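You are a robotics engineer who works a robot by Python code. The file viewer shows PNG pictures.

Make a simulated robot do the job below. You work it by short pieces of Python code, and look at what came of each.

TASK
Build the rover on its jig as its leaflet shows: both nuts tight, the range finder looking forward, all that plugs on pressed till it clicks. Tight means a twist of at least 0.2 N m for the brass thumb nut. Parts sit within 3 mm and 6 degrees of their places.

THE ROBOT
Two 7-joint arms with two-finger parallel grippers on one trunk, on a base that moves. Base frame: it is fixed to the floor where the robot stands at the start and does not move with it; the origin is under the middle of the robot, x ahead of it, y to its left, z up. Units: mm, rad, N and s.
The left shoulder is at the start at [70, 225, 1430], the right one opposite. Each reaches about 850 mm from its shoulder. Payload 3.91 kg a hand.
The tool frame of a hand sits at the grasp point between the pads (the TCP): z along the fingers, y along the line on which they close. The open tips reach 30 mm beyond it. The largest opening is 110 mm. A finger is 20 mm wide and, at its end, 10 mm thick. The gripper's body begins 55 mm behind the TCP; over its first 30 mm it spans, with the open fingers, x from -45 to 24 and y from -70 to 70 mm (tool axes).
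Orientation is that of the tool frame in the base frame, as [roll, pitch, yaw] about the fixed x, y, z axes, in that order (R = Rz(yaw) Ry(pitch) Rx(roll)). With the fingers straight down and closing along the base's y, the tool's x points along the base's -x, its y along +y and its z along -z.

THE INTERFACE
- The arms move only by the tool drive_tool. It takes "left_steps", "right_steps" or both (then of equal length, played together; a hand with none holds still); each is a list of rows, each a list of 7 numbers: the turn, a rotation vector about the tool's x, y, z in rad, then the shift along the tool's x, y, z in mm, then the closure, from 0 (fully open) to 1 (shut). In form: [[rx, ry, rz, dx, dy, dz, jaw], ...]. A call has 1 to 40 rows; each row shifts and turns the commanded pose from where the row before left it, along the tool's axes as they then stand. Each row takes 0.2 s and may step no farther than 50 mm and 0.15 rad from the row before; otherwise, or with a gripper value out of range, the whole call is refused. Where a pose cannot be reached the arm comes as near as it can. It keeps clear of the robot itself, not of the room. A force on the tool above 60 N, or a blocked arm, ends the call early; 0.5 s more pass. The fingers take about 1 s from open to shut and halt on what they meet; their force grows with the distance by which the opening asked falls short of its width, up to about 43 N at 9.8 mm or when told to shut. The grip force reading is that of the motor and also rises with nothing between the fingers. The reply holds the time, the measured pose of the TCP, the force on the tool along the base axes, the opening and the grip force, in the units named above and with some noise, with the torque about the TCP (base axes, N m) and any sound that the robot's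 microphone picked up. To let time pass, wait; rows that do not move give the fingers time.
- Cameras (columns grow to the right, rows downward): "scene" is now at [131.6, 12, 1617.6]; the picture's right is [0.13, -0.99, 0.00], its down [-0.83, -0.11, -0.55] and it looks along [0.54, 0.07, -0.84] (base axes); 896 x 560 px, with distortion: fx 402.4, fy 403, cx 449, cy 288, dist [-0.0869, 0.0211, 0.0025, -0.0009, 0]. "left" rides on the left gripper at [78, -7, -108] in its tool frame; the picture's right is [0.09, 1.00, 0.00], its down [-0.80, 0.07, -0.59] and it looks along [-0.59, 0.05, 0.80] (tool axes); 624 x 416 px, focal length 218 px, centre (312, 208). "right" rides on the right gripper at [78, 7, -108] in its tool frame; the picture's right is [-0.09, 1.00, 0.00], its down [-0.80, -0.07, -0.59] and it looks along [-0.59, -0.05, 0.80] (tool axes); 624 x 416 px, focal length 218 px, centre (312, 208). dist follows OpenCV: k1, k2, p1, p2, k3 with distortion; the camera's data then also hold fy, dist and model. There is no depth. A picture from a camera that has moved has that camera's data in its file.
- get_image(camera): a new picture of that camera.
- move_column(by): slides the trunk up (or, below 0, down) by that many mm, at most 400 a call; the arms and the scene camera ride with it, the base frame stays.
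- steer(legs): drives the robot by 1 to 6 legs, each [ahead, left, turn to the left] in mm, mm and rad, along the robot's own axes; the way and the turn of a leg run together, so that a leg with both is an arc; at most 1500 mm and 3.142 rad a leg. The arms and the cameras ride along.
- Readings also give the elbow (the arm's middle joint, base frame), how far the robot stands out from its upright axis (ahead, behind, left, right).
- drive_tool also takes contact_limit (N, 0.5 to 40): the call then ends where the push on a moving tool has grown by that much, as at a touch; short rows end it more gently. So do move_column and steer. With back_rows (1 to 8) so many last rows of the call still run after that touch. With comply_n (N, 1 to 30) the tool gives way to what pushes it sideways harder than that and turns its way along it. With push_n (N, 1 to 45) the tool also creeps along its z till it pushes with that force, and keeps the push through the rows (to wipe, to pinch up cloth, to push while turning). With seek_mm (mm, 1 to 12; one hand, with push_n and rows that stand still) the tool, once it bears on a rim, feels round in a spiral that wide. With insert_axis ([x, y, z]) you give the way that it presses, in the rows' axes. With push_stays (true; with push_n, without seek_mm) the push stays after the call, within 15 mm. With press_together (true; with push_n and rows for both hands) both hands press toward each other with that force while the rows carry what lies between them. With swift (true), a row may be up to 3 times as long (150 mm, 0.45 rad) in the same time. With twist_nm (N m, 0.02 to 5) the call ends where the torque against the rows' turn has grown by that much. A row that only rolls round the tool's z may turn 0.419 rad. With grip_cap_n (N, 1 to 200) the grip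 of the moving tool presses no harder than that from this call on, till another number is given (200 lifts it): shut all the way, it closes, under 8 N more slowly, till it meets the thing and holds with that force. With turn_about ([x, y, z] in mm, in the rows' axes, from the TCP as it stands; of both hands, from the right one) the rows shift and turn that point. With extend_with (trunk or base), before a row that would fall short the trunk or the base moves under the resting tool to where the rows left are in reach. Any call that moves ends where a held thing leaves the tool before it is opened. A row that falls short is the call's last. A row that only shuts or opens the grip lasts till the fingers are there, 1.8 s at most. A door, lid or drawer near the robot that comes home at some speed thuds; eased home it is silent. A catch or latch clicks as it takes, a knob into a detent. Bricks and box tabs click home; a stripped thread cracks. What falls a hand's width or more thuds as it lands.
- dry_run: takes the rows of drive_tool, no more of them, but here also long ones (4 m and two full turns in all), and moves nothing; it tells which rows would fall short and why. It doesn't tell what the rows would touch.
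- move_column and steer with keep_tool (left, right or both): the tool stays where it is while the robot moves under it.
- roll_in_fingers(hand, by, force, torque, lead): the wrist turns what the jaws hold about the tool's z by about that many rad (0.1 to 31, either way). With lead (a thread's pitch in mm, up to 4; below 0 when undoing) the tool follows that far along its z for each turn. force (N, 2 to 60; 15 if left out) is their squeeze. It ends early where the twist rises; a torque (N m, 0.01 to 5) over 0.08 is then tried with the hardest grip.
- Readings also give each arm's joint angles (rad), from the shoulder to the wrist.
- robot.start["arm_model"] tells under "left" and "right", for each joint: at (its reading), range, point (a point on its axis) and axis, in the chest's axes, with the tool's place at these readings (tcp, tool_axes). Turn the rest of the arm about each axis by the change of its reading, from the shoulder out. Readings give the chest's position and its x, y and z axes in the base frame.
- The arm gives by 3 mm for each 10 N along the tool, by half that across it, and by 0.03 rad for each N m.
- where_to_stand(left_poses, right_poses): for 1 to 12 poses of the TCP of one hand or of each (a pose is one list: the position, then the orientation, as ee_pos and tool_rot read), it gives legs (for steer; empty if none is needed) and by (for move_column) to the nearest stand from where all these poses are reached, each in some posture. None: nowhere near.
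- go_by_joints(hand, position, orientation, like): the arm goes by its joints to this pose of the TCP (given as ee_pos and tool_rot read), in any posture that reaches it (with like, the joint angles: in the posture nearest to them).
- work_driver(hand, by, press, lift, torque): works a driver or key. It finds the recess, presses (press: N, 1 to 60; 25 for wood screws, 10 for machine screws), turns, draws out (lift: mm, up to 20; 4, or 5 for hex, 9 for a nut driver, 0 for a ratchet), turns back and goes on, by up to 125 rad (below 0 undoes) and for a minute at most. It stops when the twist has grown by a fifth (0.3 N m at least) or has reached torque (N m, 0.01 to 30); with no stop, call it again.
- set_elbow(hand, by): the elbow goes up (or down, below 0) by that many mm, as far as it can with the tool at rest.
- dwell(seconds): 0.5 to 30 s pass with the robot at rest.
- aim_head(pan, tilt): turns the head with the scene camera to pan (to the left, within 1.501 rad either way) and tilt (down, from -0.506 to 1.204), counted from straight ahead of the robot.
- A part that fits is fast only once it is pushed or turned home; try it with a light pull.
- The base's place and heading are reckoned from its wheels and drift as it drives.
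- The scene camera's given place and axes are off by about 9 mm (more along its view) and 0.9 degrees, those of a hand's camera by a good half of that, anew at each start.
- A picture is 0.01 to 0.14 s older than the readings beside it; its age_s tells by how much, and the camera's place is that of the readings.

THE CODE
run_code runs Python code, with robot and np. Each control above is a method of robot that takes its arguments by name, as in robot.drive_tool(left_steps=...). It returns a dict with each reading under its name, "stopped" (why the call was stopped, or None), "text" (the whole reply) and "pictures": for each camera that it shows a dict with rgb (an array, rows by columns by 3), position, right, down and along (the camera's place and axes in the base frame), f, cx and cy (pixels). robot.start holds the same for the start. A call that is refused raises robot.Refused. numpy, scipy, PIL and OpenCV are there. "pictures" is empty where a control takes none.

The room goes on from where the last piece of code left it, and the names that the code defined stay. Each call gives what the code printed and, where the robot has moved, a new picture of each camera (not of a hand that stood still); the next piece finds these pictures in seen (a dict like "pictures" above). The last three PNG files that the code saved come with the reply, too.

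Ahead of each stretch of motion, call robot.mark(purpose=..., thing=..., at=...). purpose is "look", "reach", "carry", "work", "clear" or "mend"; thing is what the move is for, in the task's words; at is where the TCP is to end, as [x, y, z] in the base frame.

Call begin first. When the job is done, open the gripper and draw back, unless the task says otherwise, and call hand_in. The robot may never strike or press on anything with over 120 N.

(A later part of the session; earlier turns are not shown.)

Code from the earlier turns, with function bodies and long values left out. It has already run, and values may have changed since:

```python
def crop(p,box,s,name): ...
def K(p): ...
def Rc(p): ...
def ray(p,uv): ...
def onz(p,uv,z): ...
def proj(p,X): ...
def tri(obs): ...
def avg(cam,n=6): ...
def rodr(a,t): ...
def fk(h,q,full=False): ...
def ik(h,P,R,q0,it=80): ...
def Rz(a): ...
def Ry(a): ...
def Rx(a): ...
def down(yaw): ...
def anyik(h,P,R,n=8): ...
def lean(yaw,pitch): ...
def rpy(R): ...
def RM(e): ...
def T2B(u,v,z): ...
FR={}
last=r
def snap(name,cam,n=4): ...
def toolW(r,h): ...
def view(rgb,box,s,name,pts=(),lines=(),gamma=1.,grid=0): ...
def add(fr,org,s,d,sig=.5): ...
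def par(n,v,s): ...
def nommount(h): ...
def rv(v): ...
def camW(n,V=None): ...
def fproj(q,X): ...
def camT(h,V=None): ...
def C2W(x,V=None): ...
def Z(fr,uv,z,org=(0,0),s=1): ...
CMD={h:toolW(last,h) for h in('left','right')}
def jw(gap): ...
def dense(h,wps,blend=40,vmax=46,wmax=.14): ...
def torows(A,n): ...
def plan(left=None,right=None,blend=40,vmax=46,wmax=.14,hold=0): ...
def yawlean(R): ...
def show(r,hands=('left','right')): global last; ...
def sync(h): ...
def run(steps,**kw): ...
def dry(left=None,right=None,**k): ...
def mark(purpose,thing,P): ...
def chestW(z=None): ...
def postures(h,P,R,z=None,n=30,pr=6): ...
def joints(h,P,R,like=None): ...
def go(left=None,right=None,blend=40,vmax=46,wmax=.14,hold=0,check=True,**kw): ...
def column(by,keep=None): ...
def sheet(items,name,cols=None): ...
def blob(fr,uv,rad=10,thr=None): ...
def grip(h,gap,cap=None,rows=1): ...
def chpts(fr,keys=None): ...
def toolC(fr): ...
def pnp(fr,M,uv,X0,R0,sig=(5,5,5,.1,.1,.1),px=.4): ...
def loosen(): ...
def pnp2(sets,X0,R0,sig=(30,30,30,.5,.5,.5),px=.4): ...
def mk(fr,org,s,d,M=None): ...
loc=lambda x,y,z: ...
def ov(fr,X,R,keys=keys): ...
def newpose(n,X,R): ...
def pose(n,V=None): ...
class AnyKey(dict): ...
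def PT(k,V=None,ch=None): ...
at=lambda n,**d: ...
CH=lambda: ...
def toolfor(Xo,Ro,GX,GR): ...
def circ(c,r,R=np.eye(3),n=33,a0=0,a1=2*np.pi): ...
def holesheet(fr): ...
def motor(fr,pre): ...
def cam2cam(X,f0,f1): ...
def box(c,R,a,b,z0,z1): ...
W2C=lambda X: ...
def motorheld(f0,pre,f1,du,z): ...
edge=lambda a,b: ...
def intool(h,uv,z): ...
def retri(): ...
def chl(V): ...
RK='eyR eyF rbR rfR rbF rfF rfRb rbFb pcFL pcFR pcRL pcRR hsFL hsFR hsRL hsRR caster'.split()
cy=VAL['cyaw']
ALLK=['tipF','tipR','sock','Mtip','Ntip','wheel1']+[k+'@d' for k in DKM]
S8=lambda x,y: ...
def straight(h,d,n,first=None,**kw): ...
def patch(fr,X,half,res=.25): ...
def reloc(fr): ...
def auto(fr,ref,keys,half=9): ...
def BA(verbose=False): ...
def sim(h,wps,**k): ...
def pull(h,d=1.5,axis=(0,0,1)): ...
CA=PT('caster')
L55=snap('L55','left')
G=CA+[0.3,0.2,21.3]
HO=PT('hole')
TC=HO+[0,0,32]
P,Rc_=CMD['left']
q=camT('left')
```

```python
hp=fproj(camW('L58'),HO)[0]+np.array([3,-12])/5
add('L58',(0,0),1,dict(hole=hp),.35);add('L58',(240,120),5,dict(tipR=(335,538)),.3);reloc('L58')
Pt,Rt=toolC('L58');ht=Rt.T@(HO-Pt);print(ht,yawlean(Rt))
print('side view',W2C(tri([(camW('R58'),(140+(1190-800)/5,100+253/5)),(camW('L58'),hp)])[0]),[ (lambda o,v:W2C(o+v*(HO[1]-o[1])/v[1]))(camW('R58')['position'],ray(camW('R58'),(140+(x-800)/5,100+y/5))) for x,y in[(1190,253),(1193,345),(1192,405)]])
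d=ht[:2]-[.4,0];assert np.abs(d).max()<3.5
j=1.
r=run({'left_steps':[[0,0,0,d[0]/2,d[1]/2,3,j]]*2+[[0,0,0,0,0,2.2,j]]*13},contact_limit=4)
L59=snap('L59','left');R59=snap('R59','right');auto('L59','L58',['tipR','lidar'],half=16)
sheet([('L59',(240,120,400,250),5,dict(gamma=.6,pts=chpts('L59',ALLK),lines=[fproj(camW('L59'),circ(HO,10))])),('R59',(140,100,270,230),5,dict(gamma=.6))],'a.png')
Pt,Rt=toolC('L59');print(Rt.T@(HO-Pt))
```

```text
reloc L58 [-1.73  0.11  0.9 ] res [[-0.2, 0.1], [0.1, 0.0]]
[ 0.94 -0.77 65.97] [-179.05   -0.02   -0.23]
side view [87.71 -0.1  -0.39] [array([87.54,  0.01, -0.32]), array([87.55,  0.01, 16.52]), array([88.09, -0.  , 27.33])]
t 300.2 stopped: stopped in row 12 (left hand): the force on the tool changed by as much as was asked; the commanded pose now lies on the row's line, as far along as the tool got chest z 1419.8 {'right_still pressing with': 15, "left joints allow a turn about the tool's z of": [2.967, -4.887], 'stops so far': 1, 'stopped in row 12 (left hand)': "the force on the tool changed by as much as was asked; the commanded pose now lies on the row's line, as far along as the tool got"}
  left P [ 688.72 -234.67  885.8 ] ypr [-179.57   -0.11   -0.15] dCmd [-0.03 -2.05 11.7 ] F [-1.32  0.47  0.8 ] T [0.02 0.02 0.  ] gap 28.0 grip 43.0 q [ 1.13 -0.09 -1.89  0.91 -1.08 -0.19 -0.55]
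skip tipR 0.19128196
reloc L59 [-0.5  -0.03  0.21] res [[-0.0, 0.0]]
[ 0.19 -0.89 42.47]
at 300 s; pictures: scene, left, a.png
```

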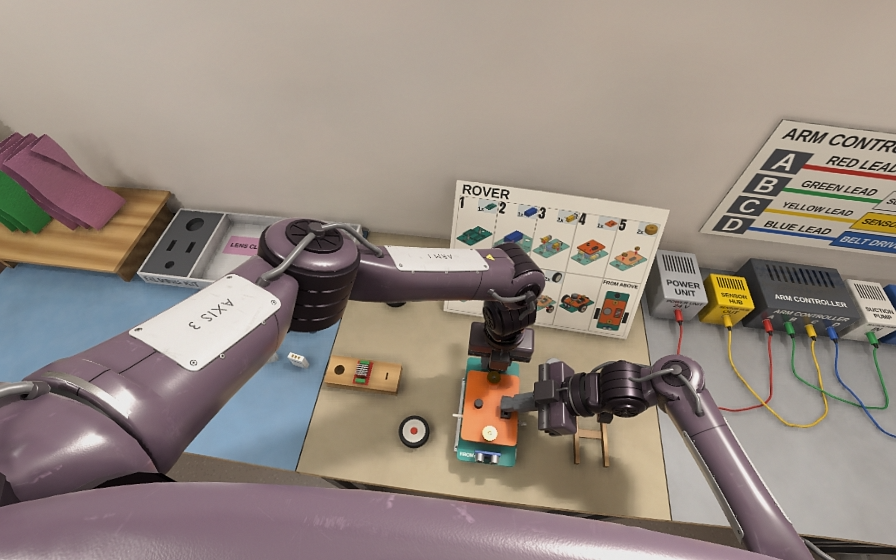

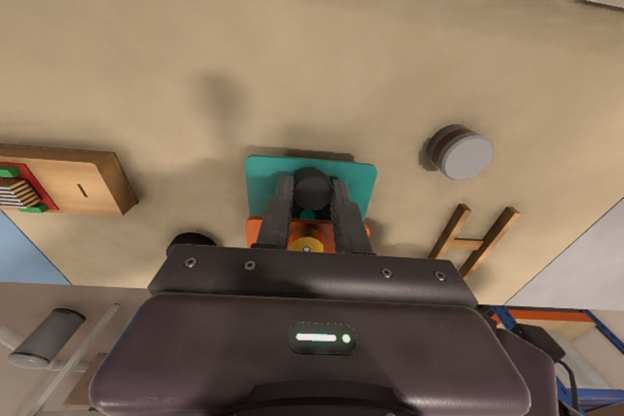

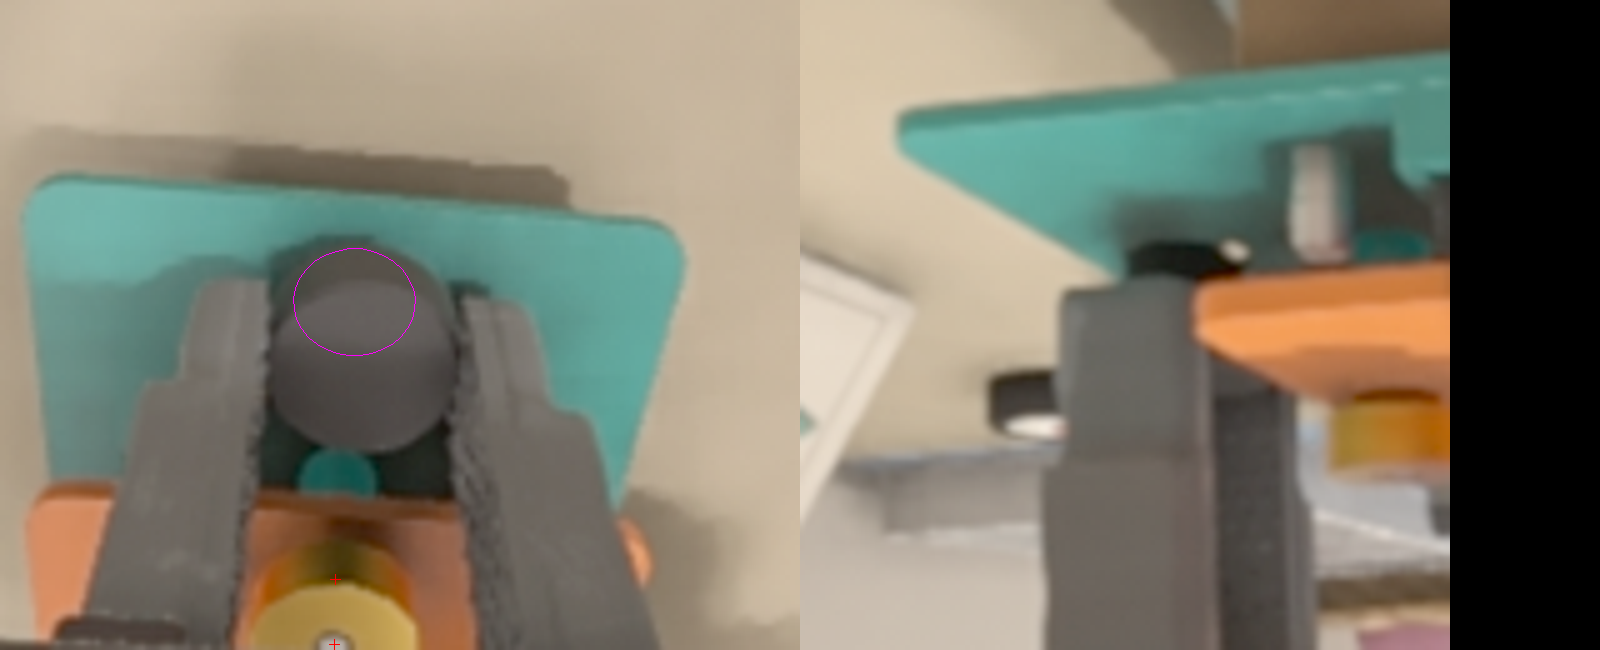

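```python
mark('work','caster',TC)
r=run({'left_steps':[[0.]*6+[1.]]*3},push_n=25,seek_mm=2.5)
L60=snap('L60','left');R60=snap('R60','right')
sheet([('L60',(240,120,400,250),5,dict(gamma=.6,pts=chpts('L60',ALLK),lines=[fproj(camW('L60'),circ(HO,15))])),('R60',(140,100,270,230),5,dict(gamma=.6))],'a.png')
Pt,Rt=toolC('L60');print(Rt.T@(HO-Pt))
```

```text
t 303.0 stopped: stopped in row 3 (left hand): it sank and bears again, or is held from two sides; the commanded pose is now the measured one chest z 1419.3 {'left_mean force': [-2.75, 1.84, 5.43], 'right_mean force': [-2.86, 4.14, 14.37], 'right_still pressing with': 15, "left joints allow a turn about the tool's z of": [2.967, -4.887], 'the left tool went since the first touch': [-0.8, 0.7, -0.8], 'heard': 'snap', 'stops so far': 1, 'stopped in row 3 (left hand)': 'it sank and bears again, or is held from two sides; the commanded pose is now the measured one'}
  left P [ 687.81 -234.55  877.1 ] ypr [-179.35    0.11   -0.03] dCmd [-0.91  0.12 -8.7 ] F [-2.42  0.66  1.7 ] T [0.03 0.06 0.  ] gap 28.0 grip 43.0 q [ 1.11 -0.09 -1.9   0.88 -1.06 -0.19 -0.56]
[ 0.44 -2.06 33.35]
at 303 s; pictures: scene, left, a.png
```

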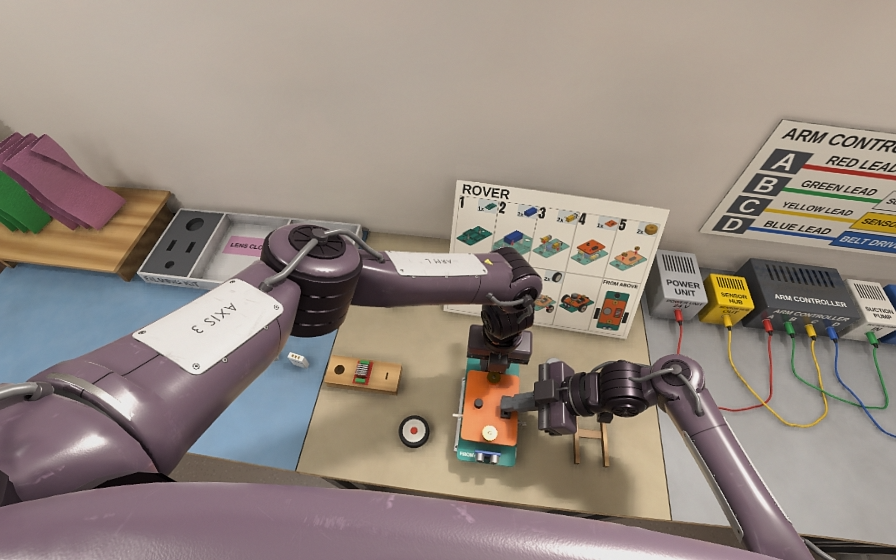

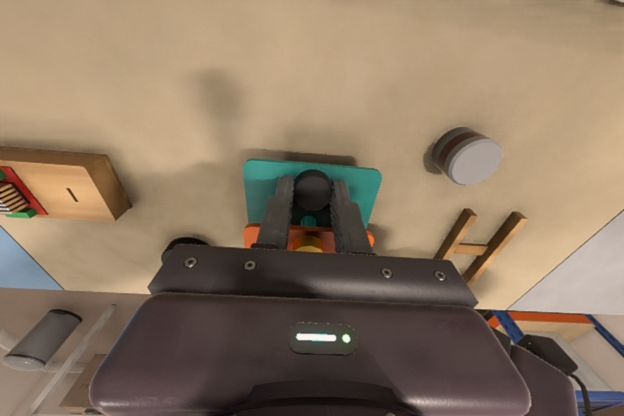

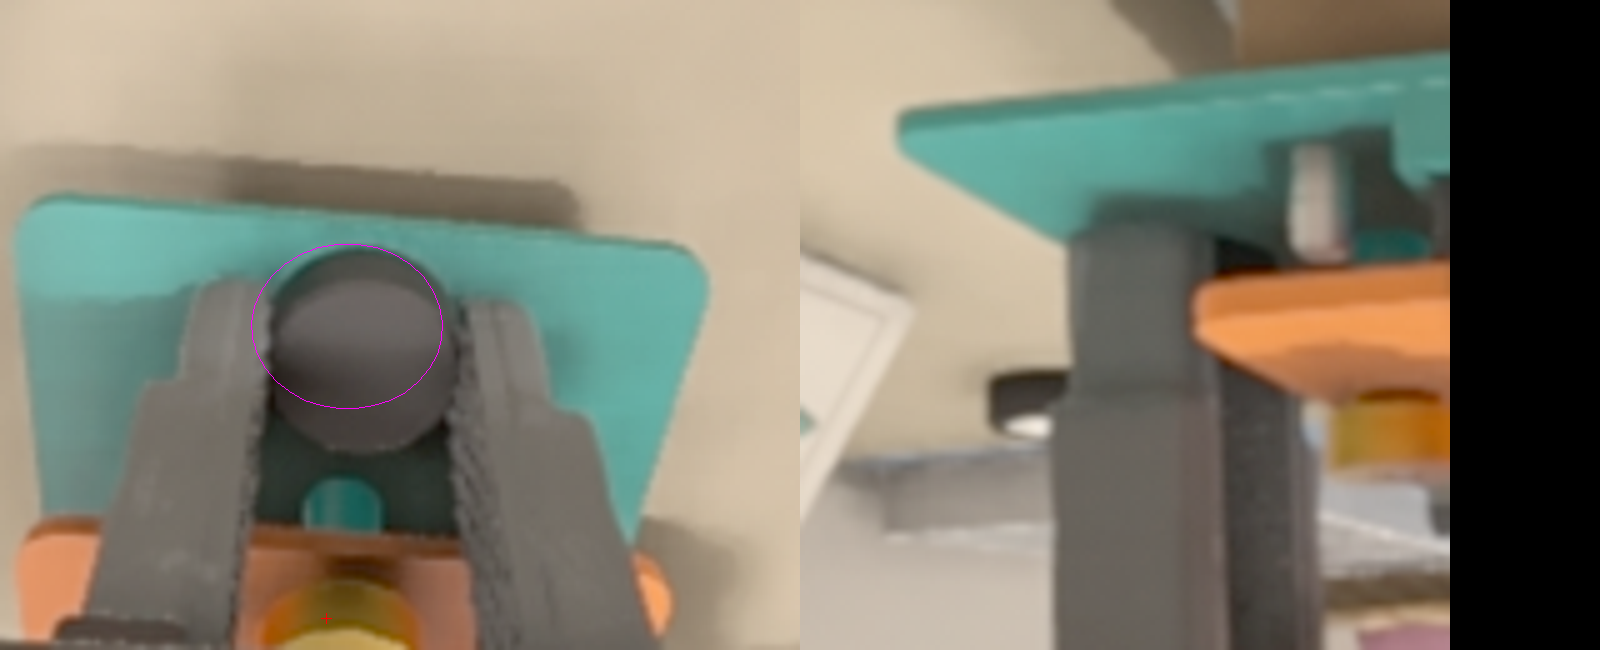

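```python
z0=last['left_ee_pos'][2]
r=pull('left',2.0)
assert r['left_mean force'][2]<-1.5
P,Rc_=CMD['left']
mark('clear','caster',P+[0,0,48])
grip('left',40)
r=go(left=[(P+[0,0,48],)],vmax=24)
L61=snap('L61','left');R61=snap('R61','right')
sheet([('L61',(240,110,400,240),5,dict(gamma=.6)),('R61',(140,100,270,230),5,dict(gamma=.6))],'a.png')
HS=np.mean([PT('hs'+k) for k in('FL','FR','RL','RR')],0);PC=np.mean([PT('pc'+k) for k in('FL','FR','RL','RR')],0)
d=PT('pcRL')+PT('pcRR')-PT('pcFL')-PT('pcFR');py_=np.arctan2(d[1],d[0]);print(HS,PC,np.degrees(py_))
GB=np.array([HS[0],HS[1],PC[2]+33.5]);LI=PT('lidar');GLi=LI+[0,0,8]
CMD['left']=toolC('L61');sync('right');P=CMD['right'][0]
pl=[(GB+[10,-60,60],down(-np.pi+py_),36),(GB+[0,0,28],)]
pr=[(P+[0,-8,25],None,8),(GLi+[-25,10,85],lean(np.pi/2,.12),52),(GLi+[0,0,38],down(np.pi/2))]
dry(left=pl,right=pr,blend=14,vmax=36)
```

```text
t 304.0 stopped: None chest z 1420.2 {'left_mean force': [-2.28, -0.73, -5.1], 'right_mean force': [-3.72, 4.02, 14.68], 'right_still pressing with': 15, "left joints allow a turn about the tool's z of": [2.967, -4.887], 'stops so far': 1}
  left P [ 687.81 -234.55  877.1 ] ypr [-179.35    0.11   -0.03] dCmd [-0.  0. -2.] F [-2.91 -0.12 -6.  ] T [-0.03  0.03 -0.01] gap 28.0 grip 42.4 q [ 1.11 -0.09 -1.9   0.89 -1.06 -0.19 -0.56]
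pull force along axis 5.104838464064419
t 306.3 stopped: None chest z 1420.3 {'left_mean force': [-0.1, 0.47, -0.68], 'right_mean force': [-3.98, 4.3, 14.87], 'right_still pressing with': 15, "left joints allow a turn about the tool's z of": [2.967, -5.061], 'stops so far': 1}
  left P [ 686.51 -233.45  874.6 ] ypr [-179.35    0.06   -0.03] dCmd [-1.31  1.11 -4.5 ] F [-0.57 -0.11  0.5 ] T [0.02 0.02 0.01] gap 40.1 grip 0.0 q [ 1.1  -0.09 -1.9   0.89 -1.06 -0.19 -0.56]
t 307.2 stopped: None chest z 1420.3 {'right_still pressing with': 15, "left joints allow a turn about the tool's z of": [2.967, -4.538], 'stops so far': 1}
  left P [ 688.22 -233.43  925.1 ] ypr [-179.17   -0.06   -0.03] dCmd [ 0.4   1.13 -2.  ] F [ 0.62 -0.65  0.7 ] T [ 0.04  0.03 -0.01] gap 40.1 grip 0.1 q [ 1.19 -0.02 -1.83  1.07 -1.16 -0.22 -0.47]
[647.44  28.13 842.47] [647.47  27.99 826.22] 0.702180964961419
{'left_steps': 9, 'right_steps': 9} every row is in reach
at 307 s; pictures: scene, left, a.png
```

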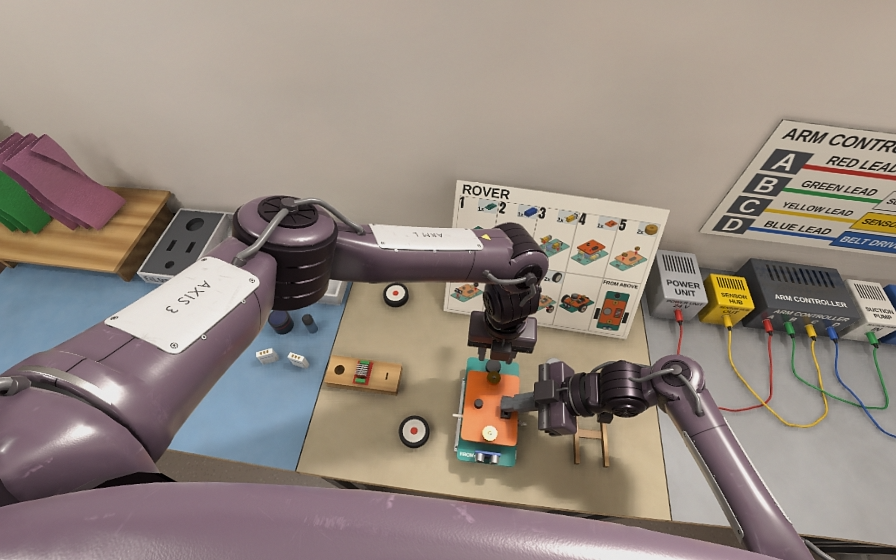

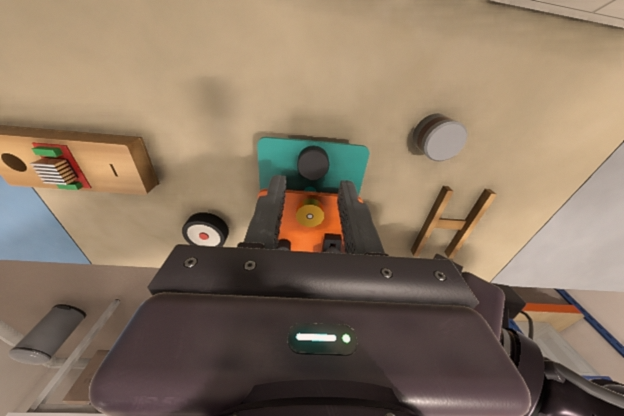

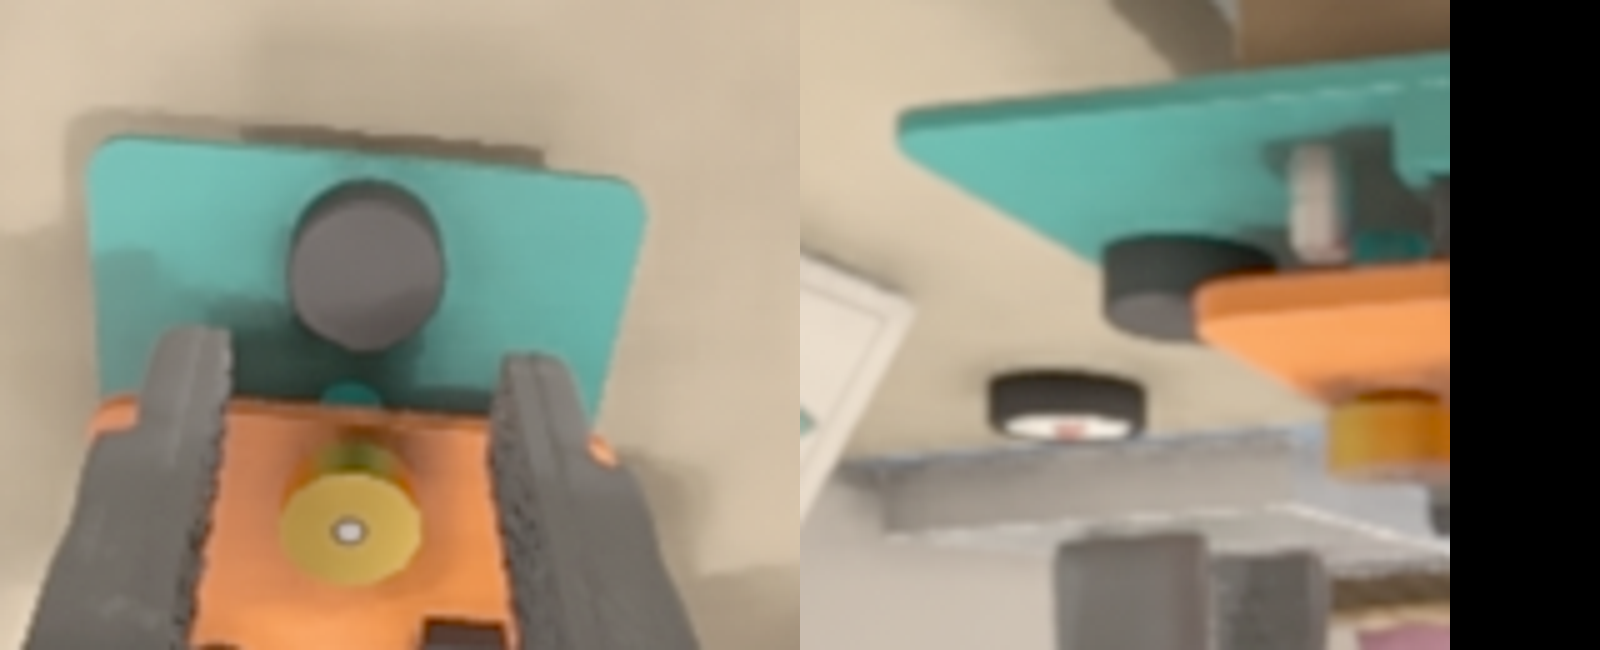

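```python
mark('reach','grey scanner and driver board',GLi)
pr=[(P+[0,-8,32],None,1),(GLi+[-25,10,88],lean(np.pi/2,.12),52),(GLi+[0,0,42],down(np.pi/2))]
r=go(left=pl,right=pr,blend=14,vmax=32)
L62=snap('L62','left');R62=snap('R62','right');S62=snap('S62','scene')
sheet([('L62',(260,120,370,230),6,dict(gamma=.7,pts=chpts('L62',RK[8:16]))),('R62',(265,120,375,230),6,dict(gamma=.7,lines=[fproj(camW('R62'),circ(LI-[0,0,z],18)) for z in(0,30.5)]))],'a.png')
```

```text
t 310.2 stopped: None chest z 1419.4 {"left joints allow a turn about the tool's z of": [2.443, -4.189], "right joints allow a turn about the tool's z of": [5.236, -4.189], 'stops so far': 1}
  left P [646.62  29.51 888.5 ] ypr [-179.35    0.17    0.09] dCmd [-0.81  1.38  0.79] F [-0.36 -0.4  -0.9 ] T [-0.01  0.03  0.  ] gap 37.0 grip 0.1 q [ 1.19  0.74 -1.96  1.57 -0.91 -0.28 -0.78]
  right P [ 713.   -365.32  875.9 ] ypr [89.9  -1.15  0.38] dCmd [-1.06 -3.89 -5.04] F [0.23 0.34 0.3 ] T [-0.01 -0.04  0.  ] gap 51.5 grip 0.1 q [ 0.67  0.48 -1.    1.16 -1.24 -0.73  0.34]
at 310 s; pictures: scene, right, left, a.png
```

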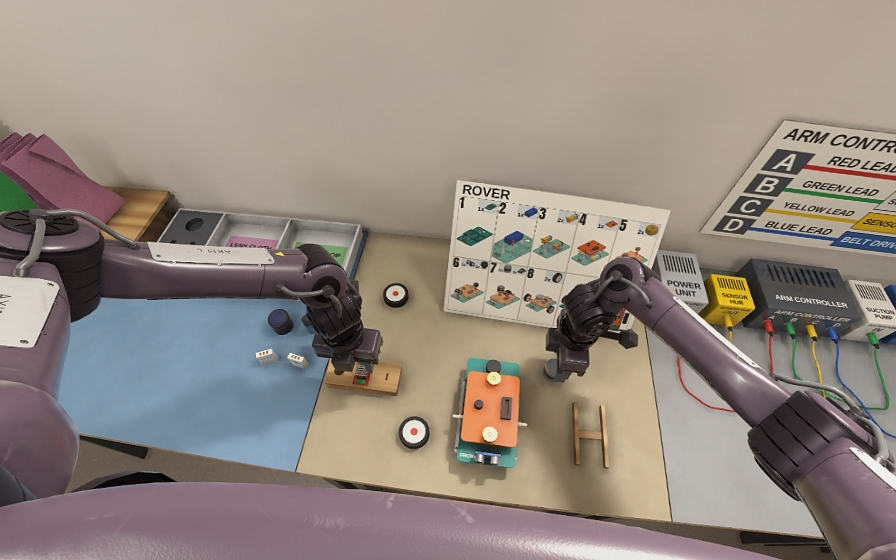

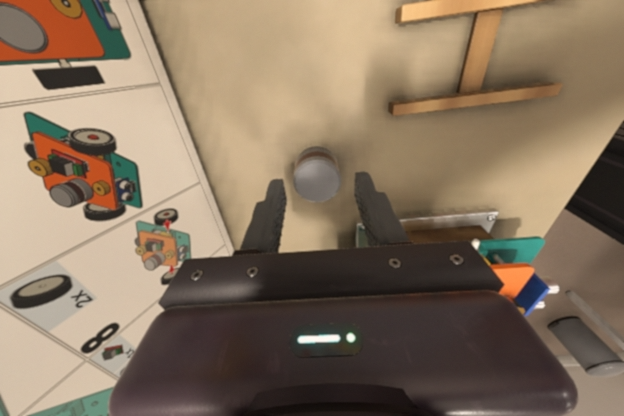

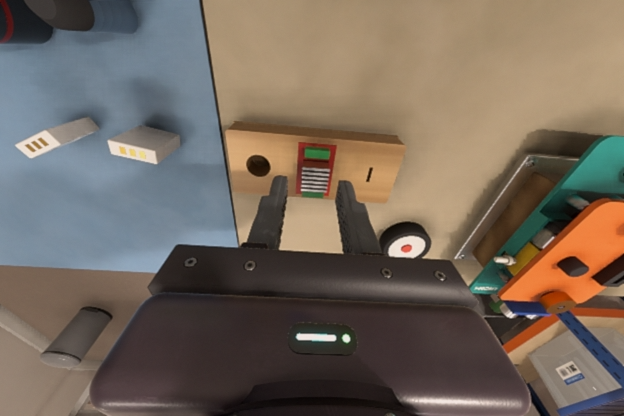

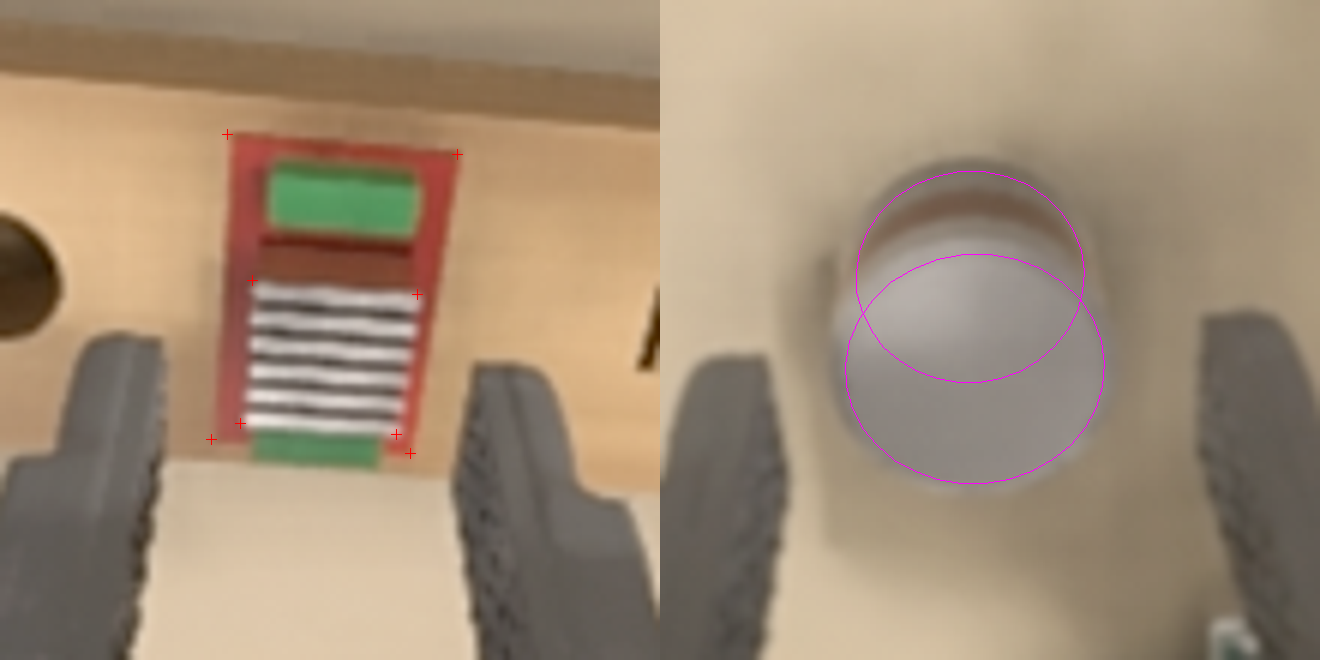

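```python
import inspect
print([k for k in FR])
for n,c in (('S63','scene'),('L63','left'),('R63','right')): snap(n,c)
view(FR['S63'][1]['rgb'],(0,0,896,560),1.8,'a.png')
view(FR['L63'][1]['rgb'],(0,0,624,416),2,'b.png')
view(FR['R63'][1]['rgb'],(0,0,624,416),2,'c.png')
print(last['text'])
import os;print(sorted(os.listdir('.')))
```

```text
['S0', 'L0', 'R0', 'S1', 'L1', 'R1', 'L2', 'S2', 'R2', 'S3', 'R3', 'L3', 'L4', 'L5', 'L6', 'L7', 'L8', 'L9', 'R9', 'S9', 'L10', 'S10', 'L11', 'L12', 'L13', 'L14', 'L15', 'L16', 'S16', 'L17', 'L18', 'L19', 'R19', 'L20', 'R20', 'R21', 'L21', 'S21', 'R22', 'R23', 'L24', 'R24', 'L25', 'L26', 'R26', 'R27', 'L27', 'R28', 'L28', 'R29', 'R30', 'S30', 'R31', 'R32', 'R33', 'R34', 'R35', 'R36', 'S36', 'R37', 'S37', 'L38', 'L39', 'L40', 'L41', 'L42', 'L43', 'R43', 'L44', 'L45', 'L46', 'L47', 'L48', 'R48', 'S48', 'L49', 'L50', 'R51', 'L51', 'R52', 'L52', 'L53', 'R53', 'L54', 'R54', 'L55', 'L56', 'L57', 'L58', 'R58', 'L59', 'R59', 'L60', 'R60', 'L61', 'R61', 'L62', 'R62', 'S62']
t: 310.2
left_ee_pos: [598.4, 246.8, 888.5]
left_tool_rot: [3.14, 0.003, 0.357]
left_wrist_force: [-0.2, -0.5, -0.9]
left_ft_torque: [-0.02, 0.02, 0.0]
left_finger_gap: 37.0
left_grasp_force: 0.1
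left_joint angles: [1.187, 0.745, -1.962, 1.567, -0.911, -0.279, -0.782]
left_elbow: [411.3, 384.9, 1322.9]
right_ee_pos: [794.6, -102.2, 875.9]
right_tool_rot: [3.135, -0.02, -1.227]
right_wrist_force: [0.1, 0.4, 0.3]
right_ft_torque: [0.0, -0.04, 0.0]
right_finger_gap: 51.5
right_grasp_force: 0.1
right_joint angles: [0.665, 0.476, -1.002, 1.161, -1.243, -0.728, 0.339]
right_elbow: [641.1, -344.0, 1210.2]
left joints allow a turn about the tool's z of: [2.443, -4.189]
right joints allow a turn about the tool's z of: [5.236, -4.189]
trunk travel left (down, up): [-915.0, 25.0]
robot x, y, heading: [289.8, -100.4, 0.357]
stands out: [544.0, 265.0, 493.0, 427.0]
chest position: [293.6, -99.8, 1419.4]
chest axes: [[0.9381, 0.3464, -0.0041], [-0.3464, 0.9381, -0.0003], [0.0037, 0.0017, 1.0]]
head pan, tilt: [0.129, 0.988]
stops so far: 1
['.link', '.mark', '.new', '.shown', 'a.png', 'b.png', 'c.png', 'now.json', 'pics', 'printed.txt']
at 310 s; pictures: a.png, b.png, c.png
```

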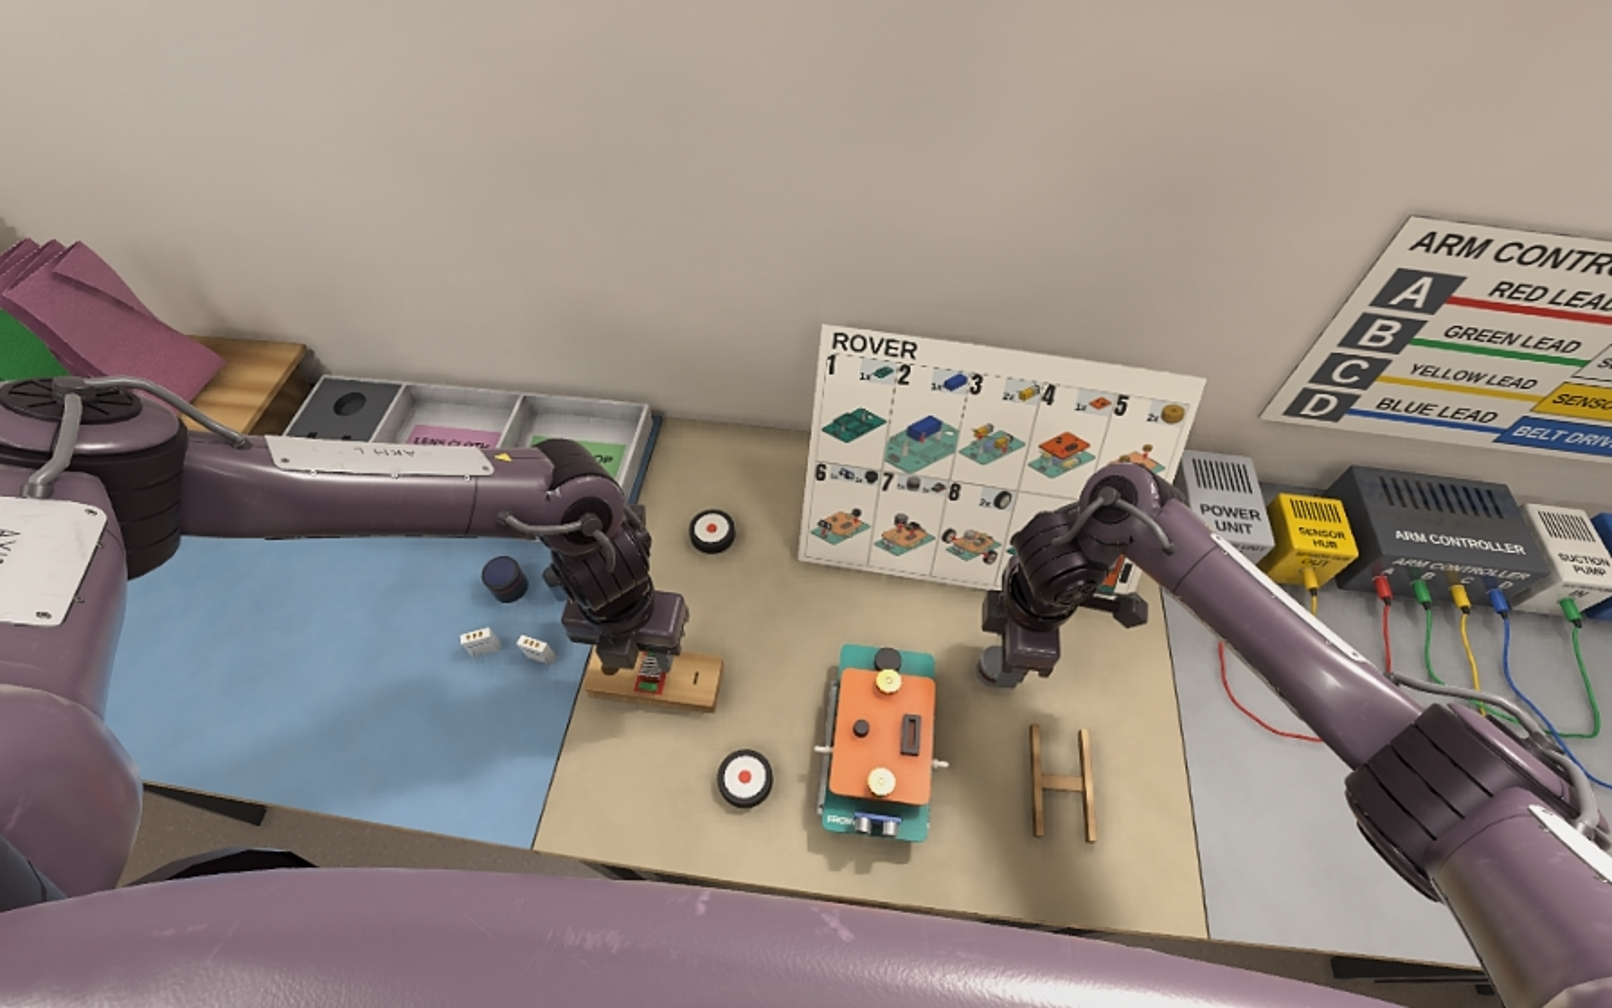

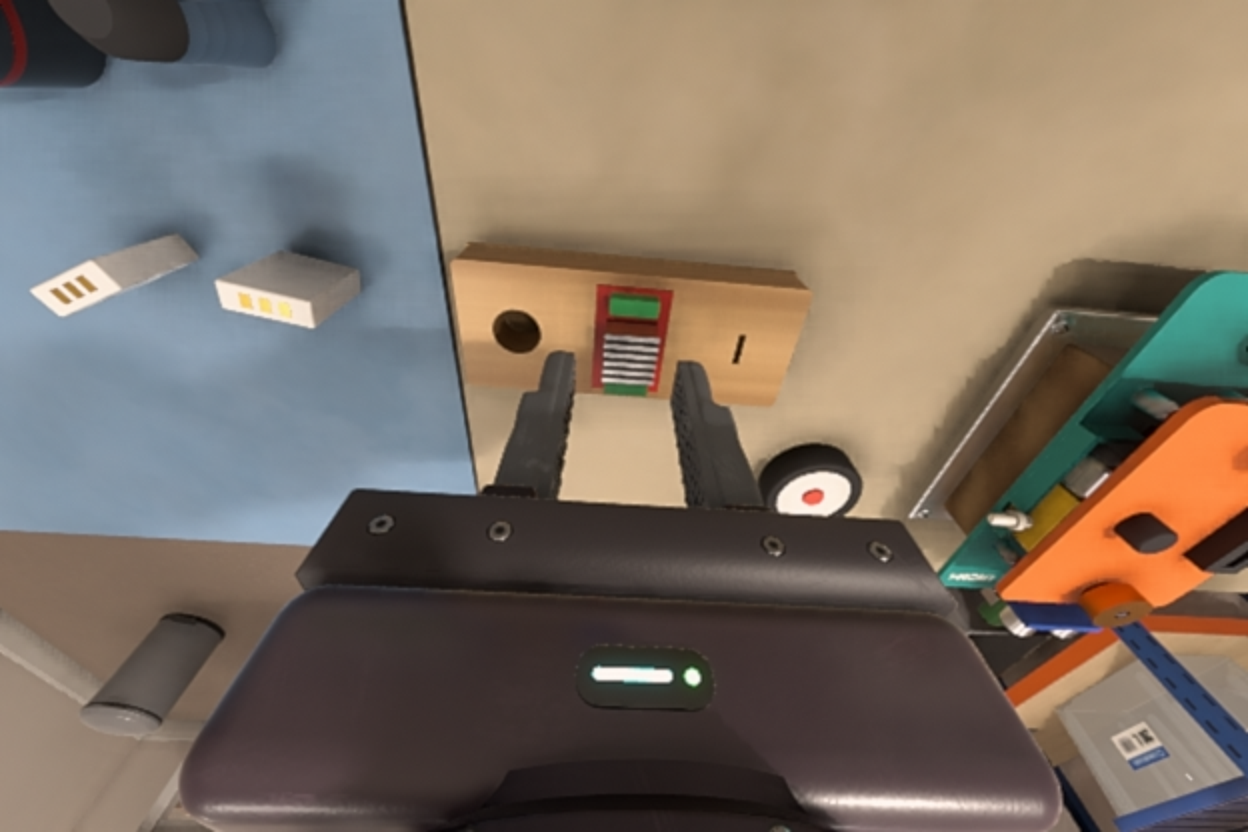

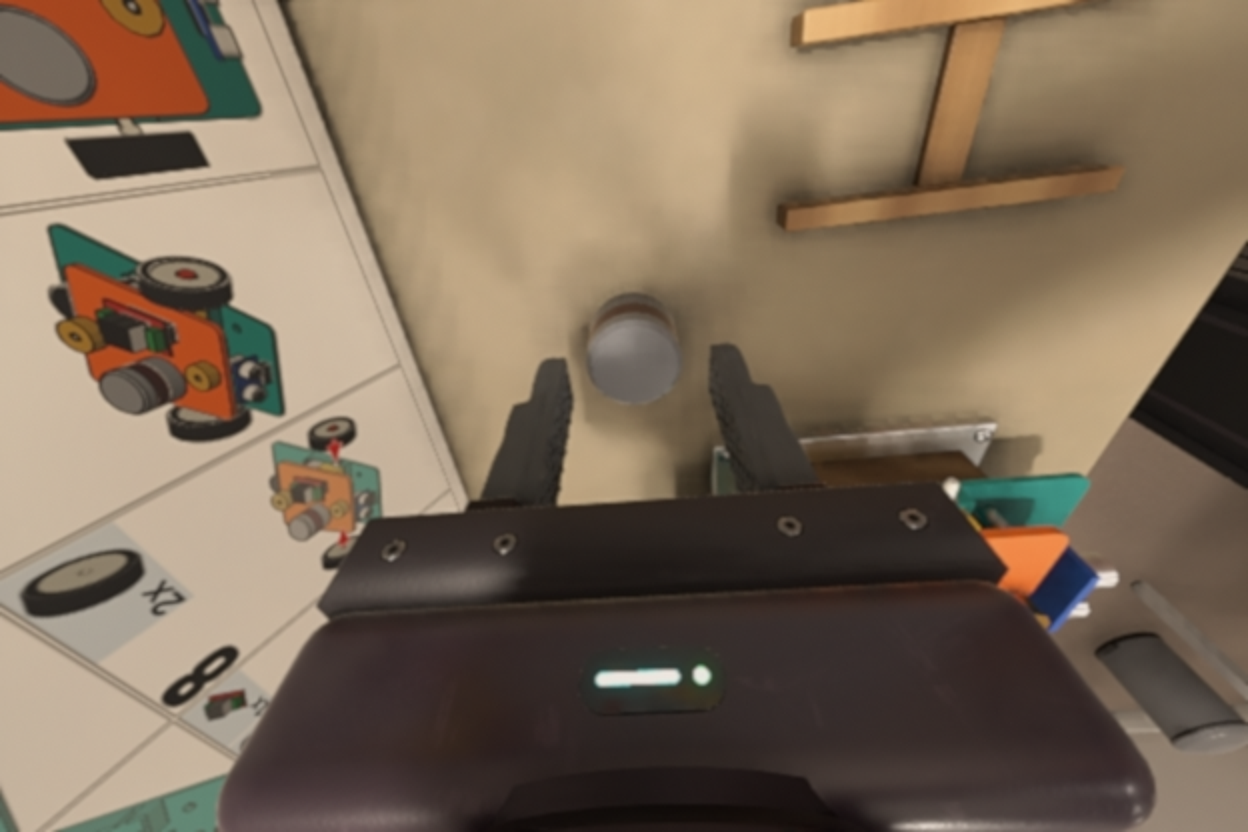

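```python
print(toolC('R62'),toolC('R63'),toolW(last,'right'))
print(toolC('L62'),toolC('L63'),toolW(last,'left'))
cR=camW('R63');cL=camW('L63')
Li=PT('lidar')
sheet([('R63',(280,135,355,210),10,dict(lines=[fproj(cR,circ(Li,19.3)),fproj(cR,circ(Li-[0,0,30.9],19.3))])),('L63',(280,135,355,210),10,dict(pts=fproj(cL,[GB+[sx*11.2,sy*11.2,842.5-859.7] for sx in(-1,1) for sy in(-1,1)]+[GB+[sx*25,sy*16,826.2-859.7] for sx in(-1,1) for sy in(-1,1)])))],'a.png')
```

```text
(array([ 712.66, -365.5 ,  876.5 ]), array([[-0.  , -1.  , -0.01],
       [-1.  ,  0.  , -0.02],
       [ 0.02,  0.01, -1.  ]])) (array([ 712.66, -365.5 ,  876.5 ]), array([[-0.  , -1.  , -0.01],
       [-1.  ,  0.  , -0.02],
       [ 0.02,  0.01, -1.  ]])) (array([ 713.  , -365.32,  875.9 ]), array([[-0.  , -1.  , -0.01],
       [-1.  ,  0.  , -0.02],
       [ 0.02,  0.01, -1.  ]]))
(array([647.89,  30.32, 887.63]), array([[ 1.  ,  0.01, -0.  ],
       [ 0.01, -1.  , -0.  ],
       [-0.  ,  0.  , -1.  ]])) (array([647.89,  30.32, 887.63]), array([[ 1.  ,  0.01, -0.  ],
       [ 0.01, -1.  , -0.  ],
       [-0.  ,  0.  , -1.  ]])) (array([646.62,  29.51, 888.5 ]), array([[ 1.  ,  0.01, -0.  ],
       [ 0.01, -1.  , -0.  ],
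       [-0.  ,  0.  , -1.  ]]))
at 310 s; pictures: a.png
```

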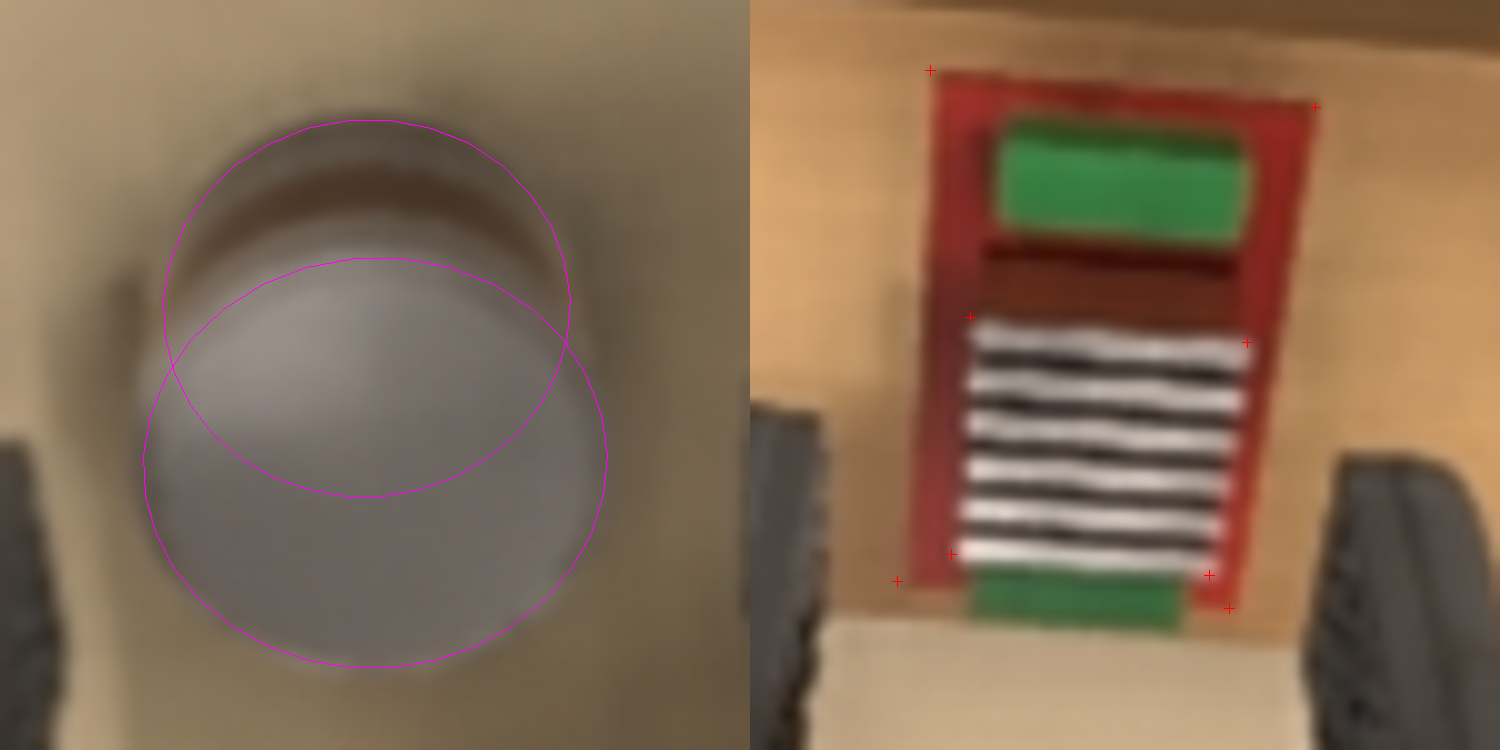

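```python
CMD['right']=toolC('R63');CMD['left']=toolC('L63')
GB2=GB+[-.3,-.5,0];GLi2=GLi+[.2,-.3,0]
mark('reach','scanner and driver board',GLi2)
r=go(left=[(GB2,down(-np.pi+py_),None)],right=[(GLi2+[0,0,24],down(np.pi/2),None),(GLi2,down(np.pi/2),None)],blend=8,vmax=14,hold=1)
snap('L64','left');snap('R64','right')
sheet([('R64',(240,130,400,270),5),('L64',(240,130,400,270),5)],'a.png')
```

```text
t 311.8 stopped: None chest z 1419.4 {"left joints allow a turn about the tool's z of": [2.443, -6.283], "right joints allow a turn about the tool's z of": [4.887, -4.014], 'stops so far': 1}
  left P [644.54  26.96 859.1 ] ypr [-179.35    0.17    0.09] dCmd [-2.6  -0.66 -0.62] F [ 0.24 -0.51  0.3 ] T [ 0.    0.01 -0.01] gap 37.0 grip 0.0 q [ 1.13  0.69 -1.97  1.48 -0.85 -0.28 -0.81]
  right P [ 714.24 -362.79  837.4 ] ypr [89.9  -0.   -0.21] dCmd [-0.03 -1.06 -1.54] F [-0.48 -0.15 -0.2 ] T [-0.02 -0.02 -0.04] gap 51.5 grip 0.1 q [ 0.65  0.43 -1.04  1.04 -1.08 -0.68  0.21]
at 312 s; pictures: scene, right, left, a.png
```

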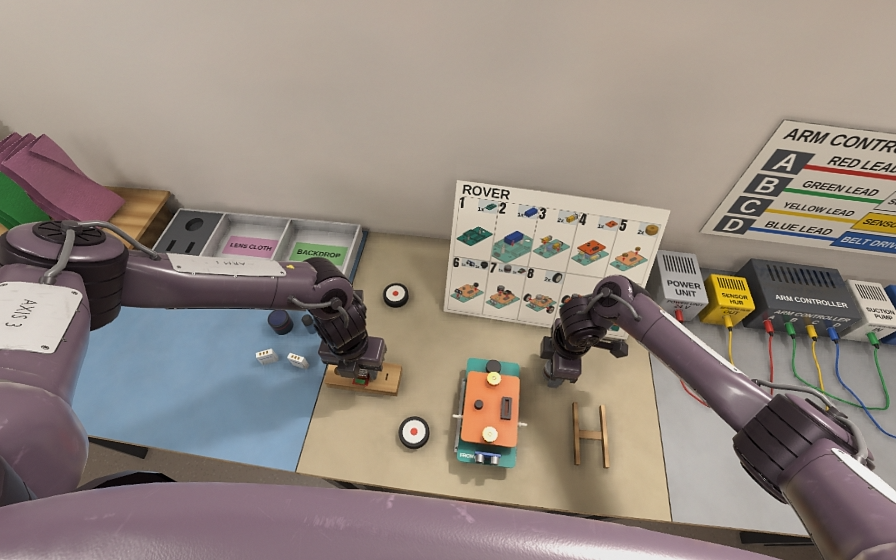

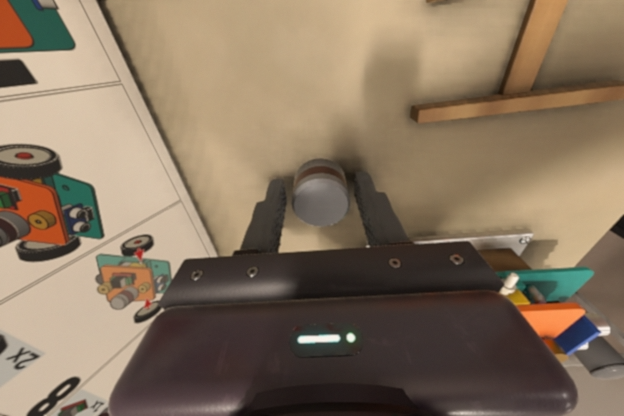

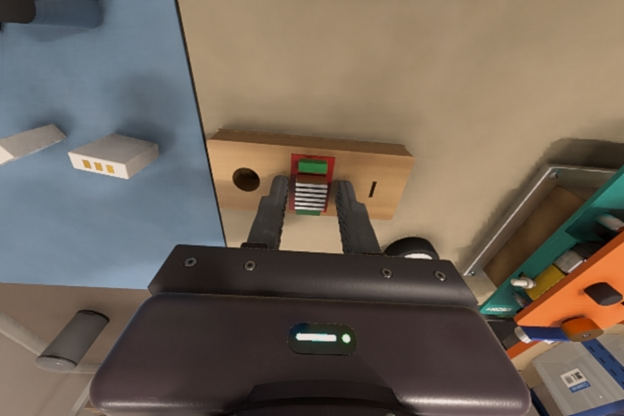

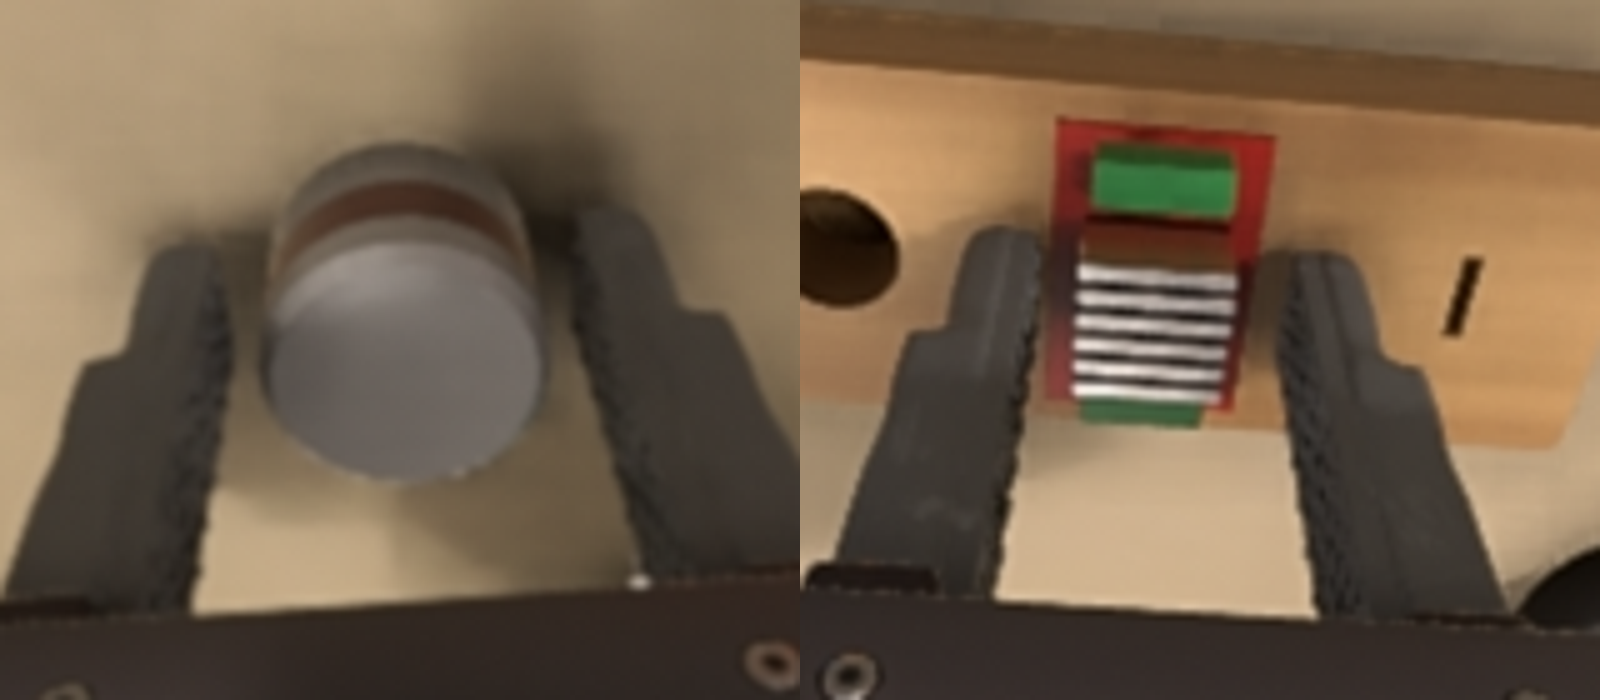

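```python
o=np.array([240,130])
for nm,uv,z in (('pcb',[(1058,118),(1275,135),(1232,411),(1043,400)],33.3),('hs',[(1078,263),(1235,275),(1222,404),(1073,394)],17)):
    X=np.array([intool('left',o+(np.array(p)-[800,0])/5,z) for p in uv]);print(nm,X,X.mean(0))
X=np.array([intool('right',o+np.array(p)/5,7.) for p in [(265,365),(545,355),(405,483),(403,240)]]);print(X)
```

```text
pcb [[ 26.17 -16.94  33.3 ]
 [ 26.29  14.29  33.3 ]
 [-24.07  14.51  33.3 ]
 [-24.45 -17.83  33.3 ]] [ 0.99 -1.49 33.3 ]
hs [[ 12.17 -12.57  17.  ]
 [ 12.12   9.34  17.  ]
 [-10.49  10.28  17.  ]
 [-10.51 -12.33  17.  ]] [ 0.83 -1.32 17.  ]
[[  2.84 -18.45   7.  ]
 [  0.9   19.16   7.  ]
 [-20.03  -1.14   7.  ]
 [ 20.07   1.46   7.  ]]
at 312 s; pictures: none, as the robot has not moved
```

```python
r=run({'left_steps':[[0,0,0,.9,-1.1,0,jw(30)],[0.]*6+[1.]],'right_steps':[[0.]*6+[jw(46)],[0.]*6+[1.]]},grip_cap_n=200)
snap('L65','left');snap('R65','right')
sheet([('R65',(240,130,400,270),5),('L65',(240,130,400,270),5)],'a.png')
```

```text
t 312.9 stopped: None chest z 1419.4 {"left joints allow a turn about the tool's z of": [2.443, -6.283], "right joints allow a turn about the tool's z of": [4.887, -4.014], 'stops so far': 1}
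  left P [646.89  27.6  861.1 ] ypr [-179.35    0.29    0.09] dCmd [-1.13 -1.13  1.38] F [-0.3   0.64  0.5 ] T [-0.03  0.    0.01] gap 21.1 grip 42.6 q [ 1.13  0.69 -1.97  1.48 -0.85 -0.27 -0.81]
  right P [ 715.01 -360.62  837.7 ] ypr [89.9  -0.   -0.09] dCmd [ 0.75  1.11 -1.24] F [-0.13 -0.06 -0.4 ] T [-0.01  0.04  0.03] gap 38.6 grip 43.3 q [ 0.65  0.43 -1.04  1.03 -1.09 -0.68  0.21]
at 313 s; pictures: scene, right, left, a.png
```

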